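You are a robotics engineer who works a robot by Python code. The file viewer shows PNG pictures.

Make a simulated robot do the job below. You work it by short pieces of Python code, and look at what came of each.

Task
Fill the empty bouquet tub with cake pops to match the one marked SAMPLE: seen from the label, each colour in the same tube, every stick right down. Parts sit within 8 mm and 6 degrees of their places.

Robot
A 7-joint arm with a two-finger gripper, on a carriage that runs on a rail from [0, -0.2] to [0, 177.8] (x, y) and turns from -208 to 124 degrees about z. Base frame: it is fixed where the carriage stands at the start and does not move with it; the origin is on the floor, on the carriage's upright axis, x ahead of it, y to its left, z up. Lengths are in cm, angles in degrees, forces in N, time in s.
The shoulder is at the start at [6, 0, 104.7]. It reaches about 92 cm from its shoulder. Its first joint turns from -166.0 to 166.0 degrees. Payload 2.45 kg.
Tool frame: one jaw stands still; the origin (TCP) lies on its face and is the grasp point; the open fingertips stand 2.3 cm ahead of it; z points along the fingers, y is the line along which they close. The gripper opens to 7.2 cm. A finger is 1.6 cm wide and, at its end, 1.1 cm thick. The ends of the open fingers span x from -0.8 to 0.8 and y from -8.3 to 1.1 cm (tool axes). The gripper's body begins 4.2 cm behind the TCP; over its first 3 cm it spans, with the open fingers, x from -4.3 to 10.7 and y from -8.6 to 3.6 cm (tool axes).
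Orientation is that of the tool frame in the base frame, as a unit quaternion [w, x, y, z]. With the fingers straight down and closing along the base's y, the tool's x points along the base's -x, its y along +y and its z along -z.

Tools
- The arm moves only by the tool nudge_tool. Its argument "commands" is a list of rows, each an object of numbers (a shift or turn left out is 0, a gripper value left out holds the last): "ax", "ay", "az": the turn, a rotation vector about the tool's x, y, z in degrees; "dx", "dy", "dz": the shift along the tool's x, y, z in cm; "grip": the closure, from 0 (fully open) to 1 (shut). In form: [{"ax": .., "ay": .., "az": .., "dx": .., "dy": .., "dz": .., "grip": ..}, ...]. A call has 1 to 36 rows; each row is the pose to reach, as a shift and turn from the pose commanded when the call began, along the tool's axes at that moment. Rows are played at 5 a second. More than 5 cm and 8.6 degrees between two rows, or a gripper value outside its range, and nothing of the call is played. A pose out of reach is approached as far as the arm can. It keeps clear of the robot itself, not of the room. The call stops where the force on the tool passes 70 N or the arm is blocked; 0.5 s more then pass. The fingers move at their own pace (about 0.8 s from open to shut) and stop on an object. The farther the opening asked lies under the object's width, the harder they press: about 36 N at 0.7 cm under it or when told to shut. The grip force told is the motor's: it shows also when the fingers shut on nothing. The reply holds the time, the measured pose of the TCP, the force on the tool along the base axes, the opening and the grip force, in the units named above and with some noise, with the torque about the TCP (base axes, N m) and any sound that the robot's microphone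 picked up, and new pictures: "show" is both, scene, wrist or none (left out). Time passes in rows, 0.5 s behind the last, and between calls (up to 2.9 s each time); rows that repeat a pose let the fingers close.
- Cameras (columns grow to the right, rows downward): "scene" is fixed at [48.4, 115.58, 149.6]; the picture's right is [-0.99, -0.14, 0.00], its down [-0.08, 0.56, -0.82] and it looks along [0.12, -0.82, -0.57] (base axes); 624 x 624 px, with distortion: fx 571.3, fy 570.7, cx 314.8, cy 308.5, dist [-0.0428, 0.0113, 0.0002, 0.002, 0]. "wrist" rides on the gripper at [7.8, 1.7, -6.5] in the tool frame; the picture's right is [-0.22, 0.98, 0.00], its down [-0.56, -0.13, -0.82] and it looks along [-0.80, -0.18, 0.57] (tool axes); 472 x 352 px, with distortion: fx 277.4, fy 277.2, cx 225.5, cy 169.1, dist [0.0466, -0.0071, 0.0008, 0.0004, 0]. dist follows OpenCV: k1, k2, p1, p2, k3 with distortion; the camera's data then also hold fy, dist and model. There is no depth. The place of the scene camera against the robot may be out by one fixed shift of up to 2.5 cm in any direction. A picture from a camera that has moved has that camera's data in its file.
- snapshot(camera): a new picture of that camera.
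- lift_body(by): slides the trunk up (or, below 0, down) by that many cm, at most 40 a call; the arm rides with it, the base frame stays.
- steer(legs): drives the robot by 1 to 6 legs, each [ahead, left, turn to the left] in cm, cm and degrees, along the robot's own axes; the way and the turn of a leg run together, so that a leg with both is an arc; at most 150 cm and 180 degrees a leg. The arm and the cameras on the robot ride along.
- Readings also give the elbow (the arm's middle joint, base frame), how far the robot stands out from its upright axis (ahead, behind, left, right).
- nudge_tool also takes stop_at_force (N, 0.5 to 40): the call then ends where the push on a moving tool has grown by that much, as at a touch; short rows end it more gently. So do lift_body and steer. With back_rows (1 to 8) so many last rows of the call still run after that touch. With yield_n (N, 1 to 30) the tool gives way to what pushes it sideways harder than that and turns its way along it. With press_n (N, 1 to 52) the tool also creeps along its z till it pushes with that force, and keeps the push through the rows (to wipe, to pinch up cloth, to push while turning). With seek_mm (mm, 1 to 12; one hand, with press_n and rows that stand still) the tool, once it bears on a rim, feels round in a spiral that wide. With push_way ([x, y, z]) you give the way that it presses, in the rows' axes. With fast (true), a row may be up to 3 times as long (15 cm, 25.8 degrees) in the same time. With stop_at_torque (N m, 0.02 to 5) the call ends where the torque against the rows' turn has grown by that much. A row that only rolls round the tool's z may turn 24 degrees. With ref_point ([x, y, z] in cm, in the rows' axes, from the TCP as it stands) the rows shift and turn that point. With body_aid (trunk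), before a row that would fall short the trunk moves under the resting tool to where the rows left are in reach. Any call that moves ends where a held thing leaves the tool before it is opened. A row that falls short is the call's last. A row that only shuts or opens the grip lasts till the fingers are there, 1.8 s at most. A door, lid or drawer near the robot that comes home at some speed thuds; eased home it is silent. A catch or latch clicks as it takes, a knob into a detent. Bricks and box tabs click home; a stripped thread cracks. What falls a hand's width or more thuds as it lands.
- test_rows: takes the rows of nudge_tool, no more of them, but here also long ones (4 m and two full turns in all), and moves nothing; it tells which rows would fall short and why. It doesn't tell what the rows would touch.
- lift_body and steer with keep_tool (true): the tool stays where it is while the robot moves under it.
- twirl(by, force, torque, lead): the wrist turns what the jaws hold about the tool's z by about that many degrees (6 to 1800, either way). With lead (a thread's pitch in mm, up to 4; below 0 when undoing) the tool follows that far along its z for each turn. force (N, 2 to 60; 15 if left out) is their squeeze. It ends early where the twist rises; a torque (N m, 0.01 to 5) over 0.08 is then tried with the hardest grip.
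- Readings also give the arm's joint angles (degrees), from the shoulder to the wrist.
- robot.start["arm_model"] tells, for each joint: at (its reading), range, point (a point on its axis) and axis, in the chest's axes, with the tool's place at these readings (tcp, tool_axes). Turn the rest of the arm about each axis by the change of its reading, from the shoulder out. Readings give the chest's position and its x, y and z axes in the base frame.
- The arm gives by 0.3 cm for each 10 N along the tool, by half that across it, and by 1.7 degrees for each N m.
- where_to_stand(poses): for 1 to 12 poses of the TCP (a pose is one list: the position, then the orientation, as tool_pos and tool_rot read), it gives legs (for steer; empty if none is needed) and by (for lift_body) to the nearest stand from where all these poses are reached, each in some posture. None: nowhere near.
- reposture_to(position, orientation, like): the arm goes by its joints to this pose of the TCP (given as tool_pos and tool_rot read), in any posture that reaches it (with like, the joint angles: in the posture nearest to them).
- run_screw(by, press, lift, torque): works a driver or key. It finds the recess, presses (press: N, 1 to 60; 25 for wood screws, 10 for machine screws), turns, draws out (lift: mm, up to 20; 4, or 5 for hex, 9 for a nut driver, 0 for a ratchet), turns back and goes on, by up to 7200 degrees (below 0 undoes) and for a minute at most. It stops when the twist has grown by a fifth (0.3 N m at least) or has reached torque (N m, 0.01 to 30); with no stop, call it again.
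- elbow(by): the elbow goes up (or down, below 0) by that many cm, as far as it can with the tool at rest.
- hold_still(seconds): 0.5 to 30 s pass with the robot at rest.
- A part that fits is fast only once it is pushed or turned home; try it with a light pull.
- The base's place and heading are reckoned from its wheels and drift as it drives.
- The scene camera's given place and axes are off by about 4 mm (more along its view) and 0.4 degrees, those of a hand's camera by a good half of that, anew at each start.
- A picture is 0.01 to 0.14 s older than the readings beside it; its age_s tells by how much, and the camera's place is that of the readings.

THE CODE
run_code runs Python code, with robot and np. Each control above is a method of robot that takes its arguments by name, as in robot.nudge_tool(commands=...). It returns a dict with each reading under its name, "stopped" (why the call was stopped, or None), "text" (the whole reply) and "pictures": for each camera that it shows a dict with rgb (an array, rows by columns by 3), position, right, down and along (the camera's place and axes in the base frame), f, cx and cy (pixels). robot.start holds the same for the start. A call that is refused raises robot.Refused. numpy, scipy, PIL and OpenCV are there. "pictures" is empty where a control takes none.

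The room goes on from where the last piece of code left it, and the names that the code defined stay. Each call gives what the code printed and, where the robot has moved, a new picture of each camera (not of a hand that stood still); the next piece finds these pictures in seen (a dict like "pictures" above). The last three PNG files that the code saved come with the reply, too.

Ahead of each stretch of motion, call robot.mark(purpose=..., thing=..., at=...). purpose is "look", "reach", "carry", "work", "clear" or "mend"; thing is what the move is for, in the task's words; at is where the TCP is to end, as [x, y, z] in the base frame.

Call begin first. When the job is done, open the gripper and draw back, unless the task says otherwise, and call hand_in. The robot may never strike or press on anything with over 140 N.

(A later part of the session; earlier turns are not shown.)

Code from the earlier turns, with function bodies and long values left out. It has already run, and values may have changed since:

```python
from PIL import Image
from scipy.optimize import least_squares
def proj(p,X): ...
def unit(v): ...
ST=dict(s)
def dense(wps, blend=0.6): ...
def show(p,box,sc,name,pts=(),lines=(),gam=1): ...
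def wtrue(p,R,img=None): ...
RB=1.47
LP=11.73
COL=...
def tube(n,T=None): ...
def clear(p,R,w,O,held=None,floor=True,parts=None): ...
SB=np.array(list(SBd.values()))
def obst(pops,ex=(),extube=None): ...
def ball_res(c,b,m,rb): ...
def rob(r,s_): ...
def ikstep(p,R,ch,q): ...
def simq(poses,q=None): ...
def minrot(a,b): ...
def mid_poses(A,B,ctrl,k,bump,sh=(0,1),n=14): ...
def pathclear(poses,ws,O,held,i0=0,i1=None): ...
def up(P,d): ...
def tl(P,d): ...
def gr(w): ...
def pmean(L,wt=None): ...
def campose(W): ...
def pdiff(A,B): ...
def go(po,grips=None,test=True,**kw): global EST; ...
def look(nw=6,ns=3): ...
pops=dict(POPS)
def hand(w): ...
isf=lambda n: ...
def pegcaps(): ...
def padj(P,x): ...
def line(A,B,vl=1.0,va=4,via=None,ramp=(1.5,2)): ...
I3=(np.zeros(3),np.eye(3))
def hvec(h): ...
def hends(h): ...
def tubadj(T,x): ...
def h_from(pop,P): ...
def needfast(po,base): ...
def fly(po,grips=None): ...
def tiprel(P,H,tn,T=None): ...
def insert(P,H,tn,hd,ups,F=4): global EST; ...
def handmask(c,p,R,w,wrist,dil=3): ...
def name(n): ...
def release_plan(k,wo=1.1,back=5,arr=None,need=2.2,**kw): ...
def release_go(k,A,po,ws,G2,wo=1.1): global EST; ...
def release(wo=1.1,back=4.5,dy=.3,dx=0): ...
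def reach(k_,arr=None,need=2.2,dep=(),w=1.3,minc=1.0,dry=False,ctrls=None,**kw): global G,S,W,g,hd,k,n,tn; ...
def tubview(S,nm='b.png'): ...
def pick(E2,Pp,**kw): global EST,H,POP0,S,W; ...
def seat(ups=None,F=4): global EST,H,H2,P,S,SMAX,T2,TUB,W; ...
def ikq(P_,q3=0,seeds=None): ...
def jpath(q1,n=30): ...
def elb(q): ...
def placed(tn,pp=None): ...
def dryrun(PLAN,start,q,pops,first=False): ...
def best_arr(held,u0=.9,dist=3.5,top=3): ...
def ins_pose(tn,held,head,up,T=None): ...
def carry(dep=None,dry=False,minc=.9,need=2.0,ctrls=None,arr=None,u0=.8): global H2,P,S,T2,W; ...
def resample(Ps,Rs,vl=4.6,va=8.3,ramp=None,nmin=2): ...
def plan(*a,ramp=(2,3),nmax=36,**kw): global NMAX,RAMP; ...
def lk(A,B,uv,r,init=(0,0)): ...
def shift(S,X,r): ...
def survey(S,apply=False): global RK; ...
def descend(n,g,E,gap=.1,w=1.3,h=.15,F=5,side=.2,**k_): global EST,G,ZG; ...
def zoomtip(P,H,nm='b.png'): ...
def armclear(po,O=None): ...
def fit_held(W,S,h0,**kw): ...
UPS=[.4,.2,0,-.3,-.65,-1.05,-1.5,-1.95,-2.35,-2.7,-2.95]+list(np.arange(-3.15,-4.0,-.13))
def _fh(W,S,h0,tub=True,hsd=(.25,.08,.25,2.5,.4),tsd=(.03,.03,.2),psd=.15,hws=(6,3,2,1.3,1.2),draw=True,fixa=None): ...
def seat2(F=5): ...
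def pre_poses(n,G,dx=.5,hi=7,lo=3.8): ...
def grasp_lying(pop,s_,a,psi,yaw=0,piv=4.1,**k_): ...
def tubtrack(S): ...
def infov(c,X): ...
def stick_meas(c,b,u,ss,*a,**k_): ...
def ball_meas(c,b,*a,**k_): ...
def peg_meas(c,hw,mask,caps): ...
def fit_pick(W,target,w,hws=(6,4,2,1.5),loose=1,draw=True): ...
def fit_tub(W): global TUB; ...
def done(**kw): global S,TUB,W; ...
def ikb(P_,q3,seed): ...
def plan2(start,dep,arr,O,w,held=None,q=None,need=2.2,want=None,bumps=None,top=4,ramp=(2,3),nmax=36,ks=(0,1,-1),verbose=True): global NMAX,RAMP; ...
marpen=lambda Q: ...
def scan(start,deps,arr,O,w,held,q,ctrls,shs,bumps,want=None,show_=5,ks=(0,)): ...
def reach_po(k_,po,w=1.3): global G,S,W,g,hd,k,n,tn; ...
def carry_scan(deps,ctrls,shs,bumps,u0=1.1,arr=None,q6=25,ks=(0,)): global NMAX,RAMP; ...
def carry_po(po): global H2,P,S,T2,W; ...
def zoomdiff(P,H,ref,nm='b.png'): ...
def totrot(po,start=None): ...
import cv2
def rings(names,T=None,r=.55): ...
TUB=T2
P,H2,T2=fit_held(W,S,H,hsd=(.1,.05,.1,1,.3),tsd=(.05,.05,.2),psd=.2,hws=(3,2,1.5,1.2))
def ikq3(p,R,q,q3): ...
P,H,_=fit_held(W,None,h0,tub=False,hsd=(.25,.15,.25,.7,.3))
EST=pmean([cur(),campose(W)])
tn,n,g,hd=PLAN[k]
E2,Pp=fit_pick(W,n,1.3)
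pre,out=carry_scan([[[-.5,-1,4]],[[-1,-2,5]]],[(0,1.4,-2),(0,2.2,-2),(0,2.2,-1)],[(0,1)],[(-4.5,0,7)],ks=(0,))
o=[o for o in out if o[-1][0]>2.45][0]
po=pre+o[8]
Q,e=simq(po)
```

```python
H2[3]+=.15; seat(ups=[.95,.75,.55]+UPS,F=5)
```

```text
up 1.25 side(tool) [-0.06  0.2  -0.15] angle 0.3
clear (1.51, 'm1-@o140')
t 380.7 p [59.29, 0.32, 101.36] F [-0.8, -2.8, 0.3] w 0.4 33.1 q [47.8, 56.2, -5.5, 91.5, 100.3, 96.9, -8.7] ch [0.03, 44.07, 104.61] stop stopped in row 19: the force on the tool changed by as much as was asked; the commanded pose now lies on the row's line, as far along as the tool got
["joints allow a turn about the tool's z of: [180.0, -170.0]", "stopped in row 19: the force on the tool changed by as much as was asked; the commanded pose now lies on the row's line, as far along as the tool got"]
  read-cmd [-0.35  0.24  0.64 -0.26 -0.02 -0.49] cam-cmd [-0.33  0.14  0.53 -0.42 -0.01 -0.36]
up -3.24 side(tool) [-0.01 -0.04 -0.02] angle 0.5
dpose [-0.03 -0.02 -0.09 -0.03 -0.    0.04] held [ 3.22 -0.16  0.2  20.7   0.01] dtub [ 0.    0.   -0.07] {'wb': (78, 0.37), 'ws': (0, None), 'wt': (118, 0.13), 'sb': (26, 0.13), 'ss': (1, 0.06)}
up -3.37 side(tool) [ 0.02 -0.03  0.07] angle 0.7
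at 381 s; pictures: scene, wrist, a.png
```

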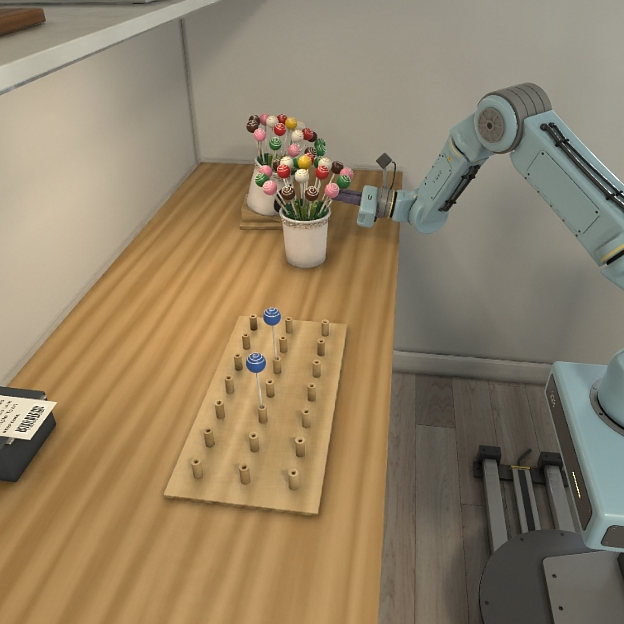

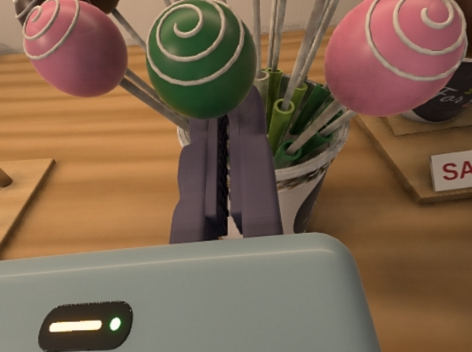

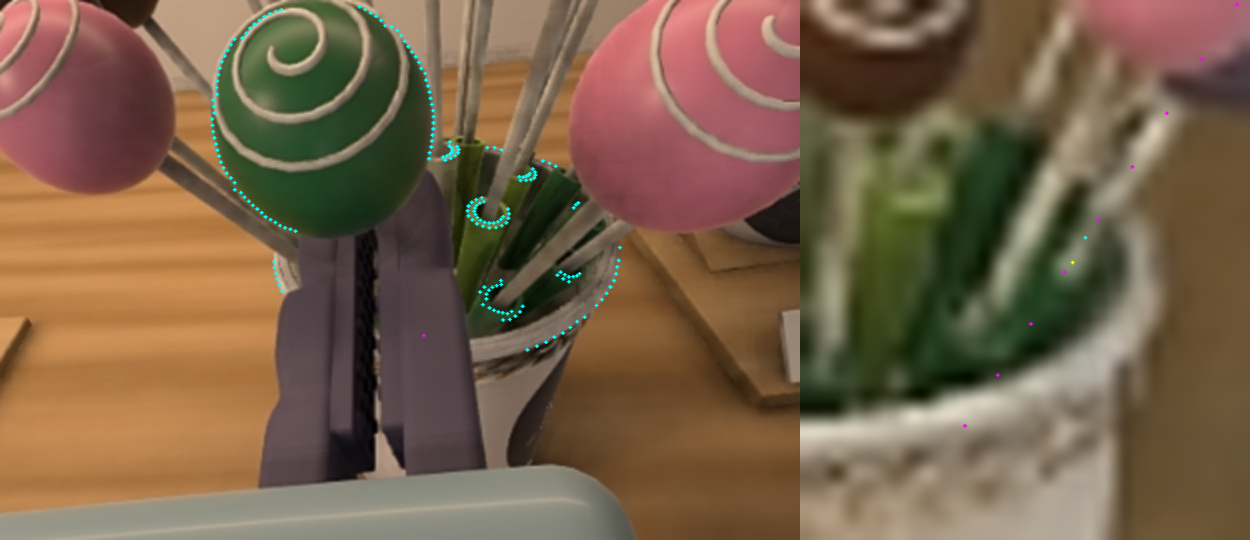

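```python
TUB=dict(c=TUB['c'],R=T2['R']);placed(tn)
po=[EST,tl(EST,[0,.3,-.25]),tl(EST,[0,.33,-1.5]),tl(EST,[0,.33,-3.5])]
A=tl(EST,[0,.33,-3.5]);B=up(tl(EST,[0,.33,-6.5]),[0,0,.5]);C=(np.array([46.,0.,113.]),EST[1])
po2=resample(*dense([A,B,C],.4),vl=3.5,ramp=(2.5,3))
ws=[1.1]*len(po)+[1.1 if (P_[0]-EST[0])[0]>-7.5 else 7.2 for P_ in po2];po=po+po2
print([(clear(*P_,w_,obst(pops,['@'+tn] if i<4 else [])),w_) for i,(P_,w_) in enumerate(zip(po,ws))]);Q,e=simq(po);print(Q[-1].round(),e,totrot(po))
assert min(clear(*P_,w_,obst(pops,['@'+tn]))[0] for P_,w_ in zip(po,ws))>1
robot.mark(purpose='clear',thing='green cake pop and the filled tub',at=C[0].tolist())
r=go(po,[gr(w_) if w_<7 else 0. for w_ in ws]);W,S=look(6,6);survey(S,False);print(ST['gripper_width'])
show(W,(60,0,472,240),3,'a.png',[]);show(S,(225,100,375,280),6,'b.png',[])
```

```text
[((1.26, 'm0-@o140_s'), 1.1), ((1.65, 'm0-@o140_s'), 1.1), ((1.85, 'f1-@o200'), 1.1), ((2.29, 'f0-@o200'), 1.1), ((1.3, 'f0-@o170'), 1.1), ((2.33, 'm0-@o170'), 1.1), ((3.73, 'f0-@o170'), 7.2), ((5.37, 'f0-@o170'), 7.2), ((7.72, 'f0-@o170'), 7.2), ((9.92, 'f0-@o170'), 7.2), ((11.29, 'f0-@o170'), 7.2), ((11.75, 'f0-@o170'), 7.2)]
[ 57.  37.  -9. 107.  85. 105.  -6.] 0.007786609252497939 (0, np.float64(0.0), 20, np.float64(3.0))
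t 383.9 p [46.07, 0.01, 113.07] F [-0.2, -0.2, 0.6] w 7.16 0.1 q [57.0, 37.6, -9.0, 107.0, 85.6, 104.3, -5.0] ch [0.02, 44.1, 104.61] stop None
["joints allow a turn about the tool's z of: [170.0, -160.0]"]
  read-cmd [0.07 0.01 0.07 0.59 0.1  0.08] cam-cmd [ 0.1  -0.13 -0.07  0.45  0.25  0.1 ]
rack 8 [ 0.02 -0.07] 0.43
blue1 [ 0.24 -0.16] 0.05; blue2 [ 0.16 -0.16] 0.04
tub (array([-0.13,  0.3 ]), 0.018862584605813026) sample (array([-0.07,  0.42]), 0.2555195093154907)
7.16
at 384 s; pictures: scene, wrist, a.png, b.png
```

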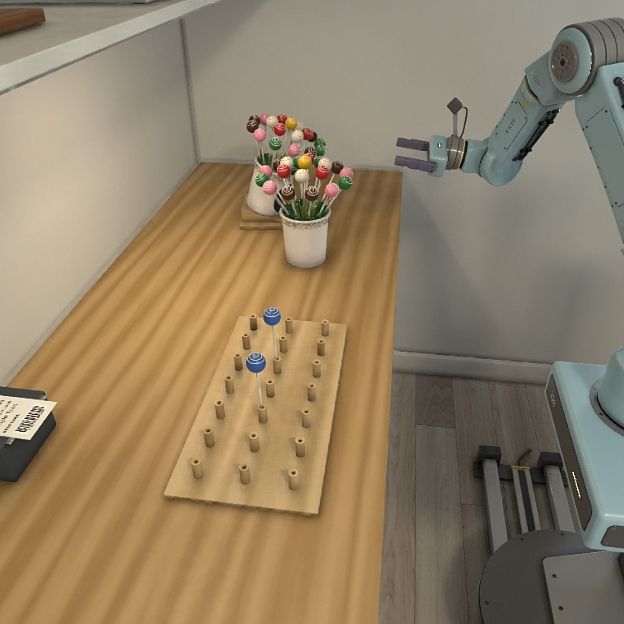

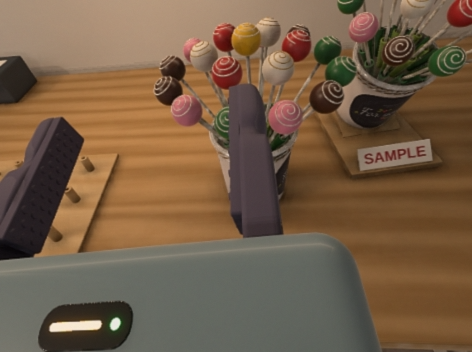

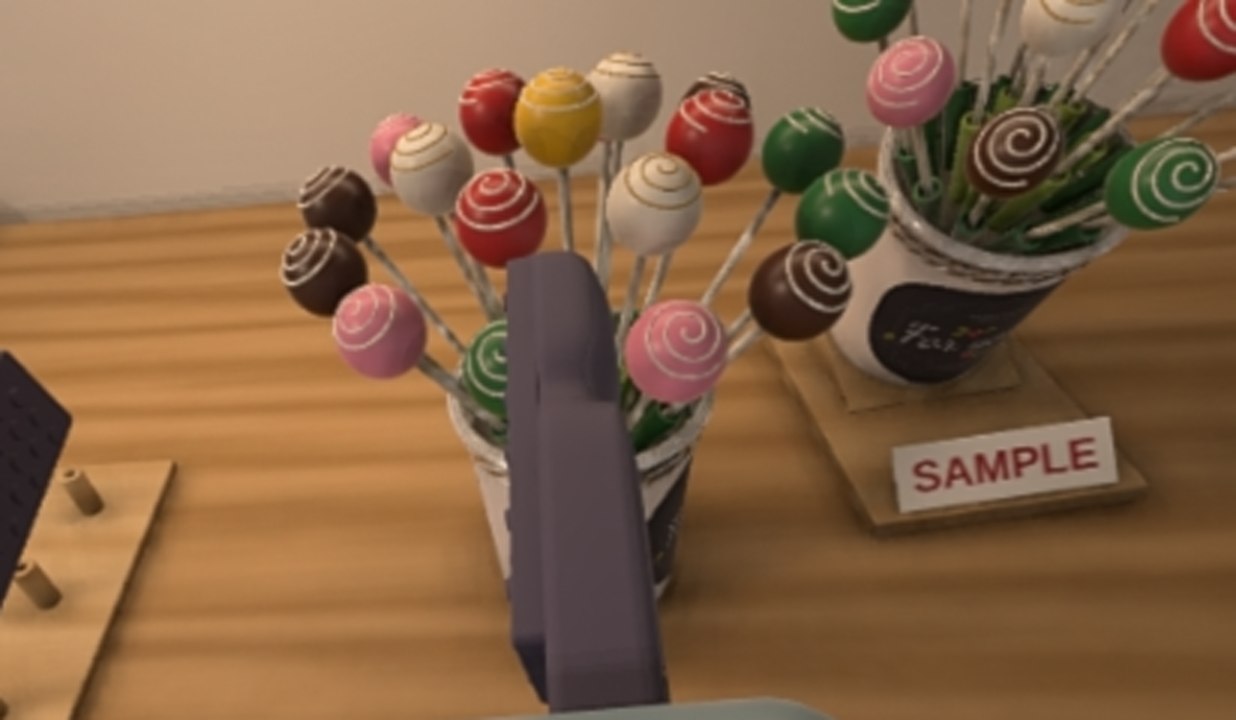

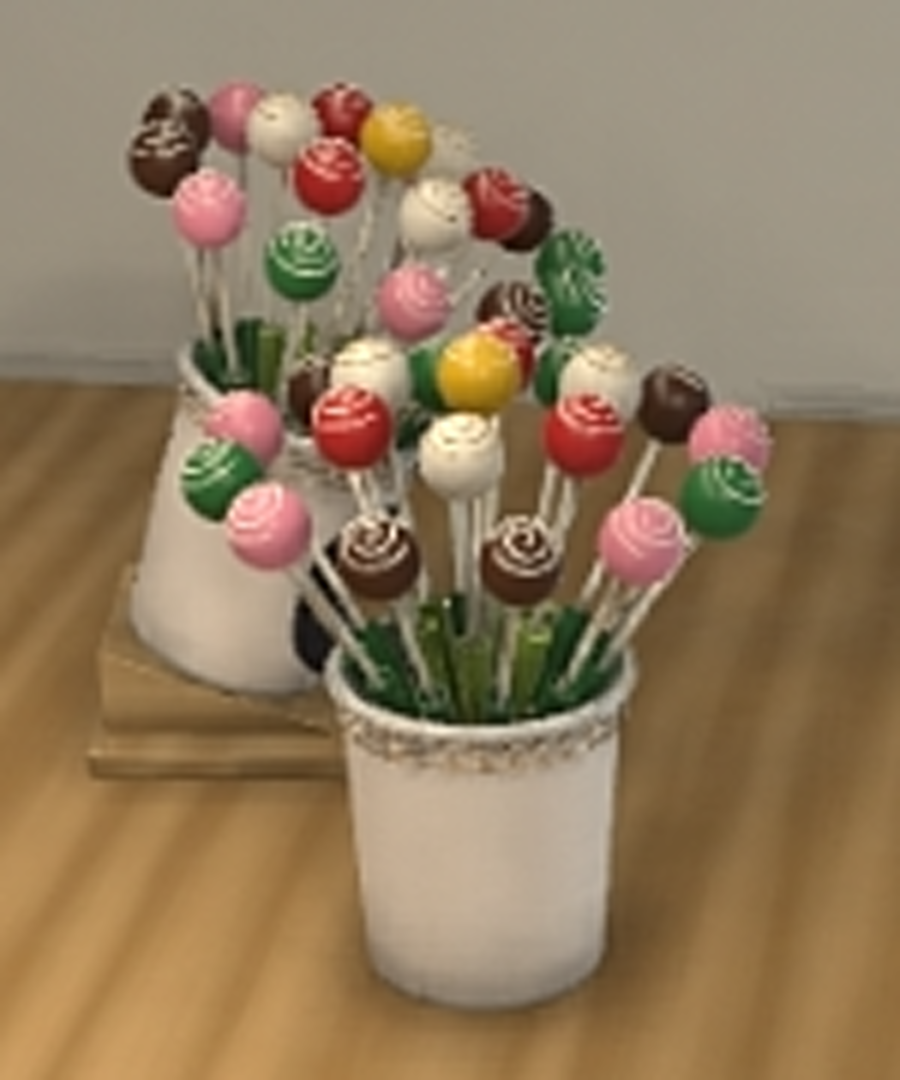

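```python
W['est']=EST;fit_tub(W);c=wtrue(*EST,W);wm=handmask(wtrue(*I3,W),*I3,7.2,True,2)
L={k_:[x.copy() for x in v] for k_,v in pops.items() if k_[0]=='@'}
for k_ in L:
    m,ax=tube(k_[1:]);L[k_]=[m+ax*(LP-3.3),m-ax*3.3]
res_={}
for it,hw in enumerate((4,2.5,1.5)):
  for k_ in L:
    b0=L[k_][0];oc=[(v[0],v[0],RB+.05) for j,v in L.items() if j!=k_]+[(b,b,RB+.05) for b in SB]
    mw=ball_meas(c,b0,hw,wm,oc);ms=ball_meas(S,b0,hw*.5,None,oc);m,ax=tube(k_[1:]);bn=m+ax*(LP-3.3)
    f=least_squares(lambda b:np.r_[(b-bn)/.6,rob(ball_res(c,b,mw,RB),.5*hw)*.6,rob(ball_res(S,b,ms,RB),.3*hw)*.8],b0);L[k_][0]=f.x;res_[k_]=(len(mw['E']),len(ms['E']))
for k_ in L:
    m,ax=tube(k_[1:]);d=L[k_][0]-m;s_=d@ax;u=L[k_][0]-(m-ax*3.3);px=S['rgb'][tuple(proj(S,L[k_][0])[0].round().astype(int)[::-1])]
    print('%-6s %-7s depth %.2f side %.2f lean %.1f'%(k_,COL[k_[1:]],LP-s_,np.linalg.norm(d-ax*s_),np.degrees(np.arccos(unit(u)@ax))),res_[k_])
s0=robot.start['pictures']['scene']['rgb'];s1=S['rgb'].clip(0,255).astype(np.uint8)
Image.fromarray(np.hstack([cv2.resize(x[100:240,225:345],None,fx=5,fy=5,interpolation=cv2.INTER_CUBIC) for x in(s0,s1)])).save('a.png')
Image.fromarray(np.hstack([s0,s1])).save('b.png')
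```

```text
few tub points
@o320  brown   depth 3.24 side 0.33 lean 1.6 (24, 29)
@o350  pink    depth 3.27 side 0.43 lean 2.1 (0, 47)
@o290  green   depth 3.25 side 0.42 lean 2.1 (55, 22)
@o20   green   depth 3.33 side 0.46 lean 2.3 (0, 50)
@i335  white   depth 3.26 side 0.28 lean 1.4 (52, 47)
@o50   pink    depth 3.27 side 0.47 lean 2.3 (34, 70)
@i35   red     depth 3.24 side 0.37 lean 1.8 (48, 70)
@i275  red     depth 3.24 side 0.29 lean 1.4 (56, 31)
@o260  green   depth 3.18 side 0.38 lean 1.9 (55, 26)
@C     yellow  depth 3.17 side 0.40 lean 1.9 (72, 62)
@o80   brown   depth 3.22 side 0.48 lean 2.3 (53, 68)
@i95   white   depth 3.24 side 0.40 lean 1.9 (60, 70)
@i215  white   depth 3.27 side 0.36 lean 1.7 (71, 43)
@o110  brown   depth 3.21 side 0.43 lean 2.1 (55, 67)
@i155  red     depth 3.27 side 0.30 lean 1.4 (53, 69)
@o230  brown   depth 3.29 side 0.39 lean 1.9 (72, 41)
@o200  pink    depth 3.21 side 0.45 lean 2.2 (55, 49)
@o140  pink    depth 3.15 side 0.48 lean 2.3 (72, 62)
@o170  green   depth 3.52 side 0.40 lean 2.0 (18, 49)
at 384 s; pictures: a.png, b.png
```

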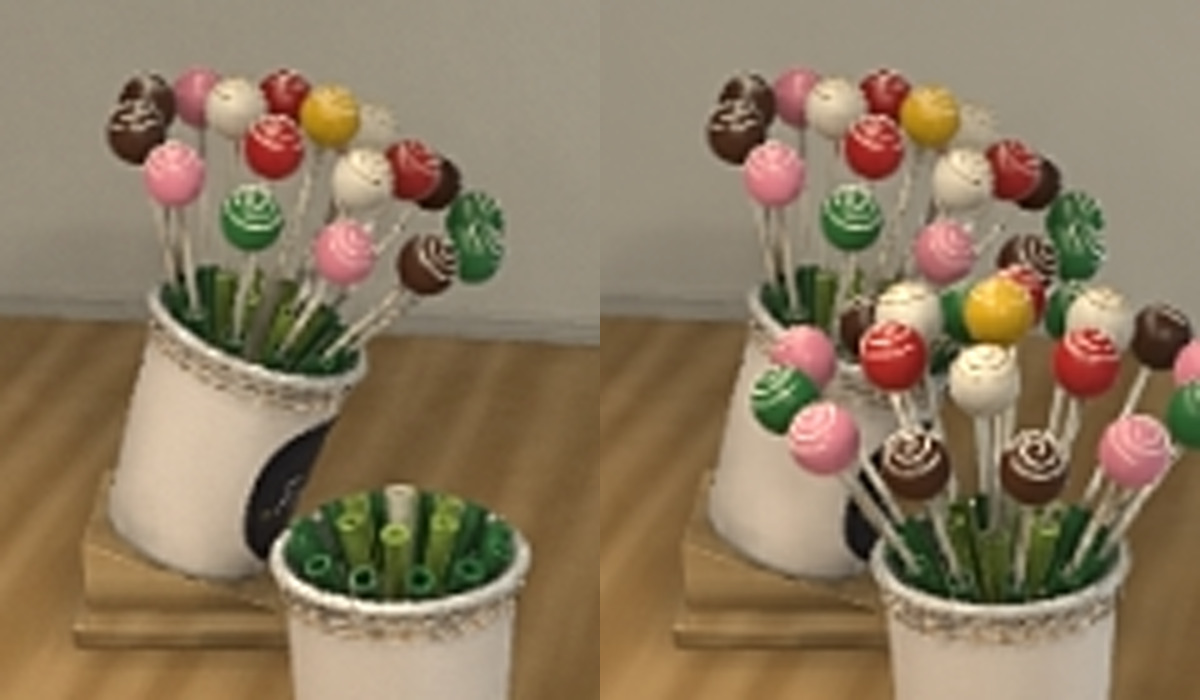

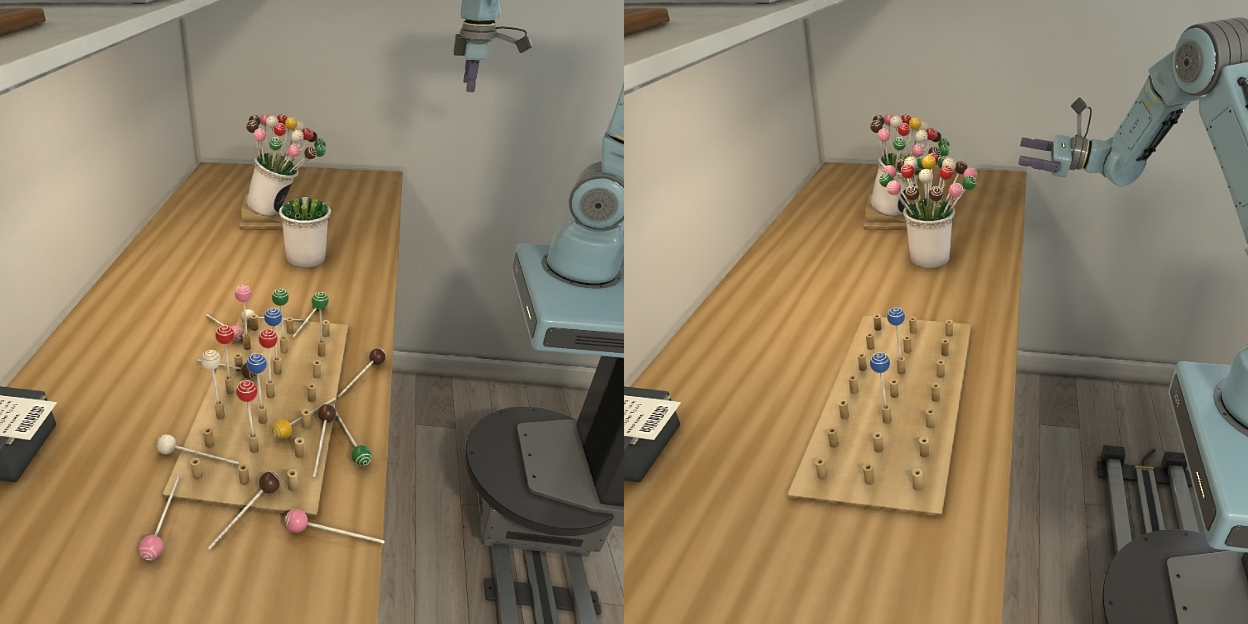

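Request:
hand_in()

```text
Handed in.
```

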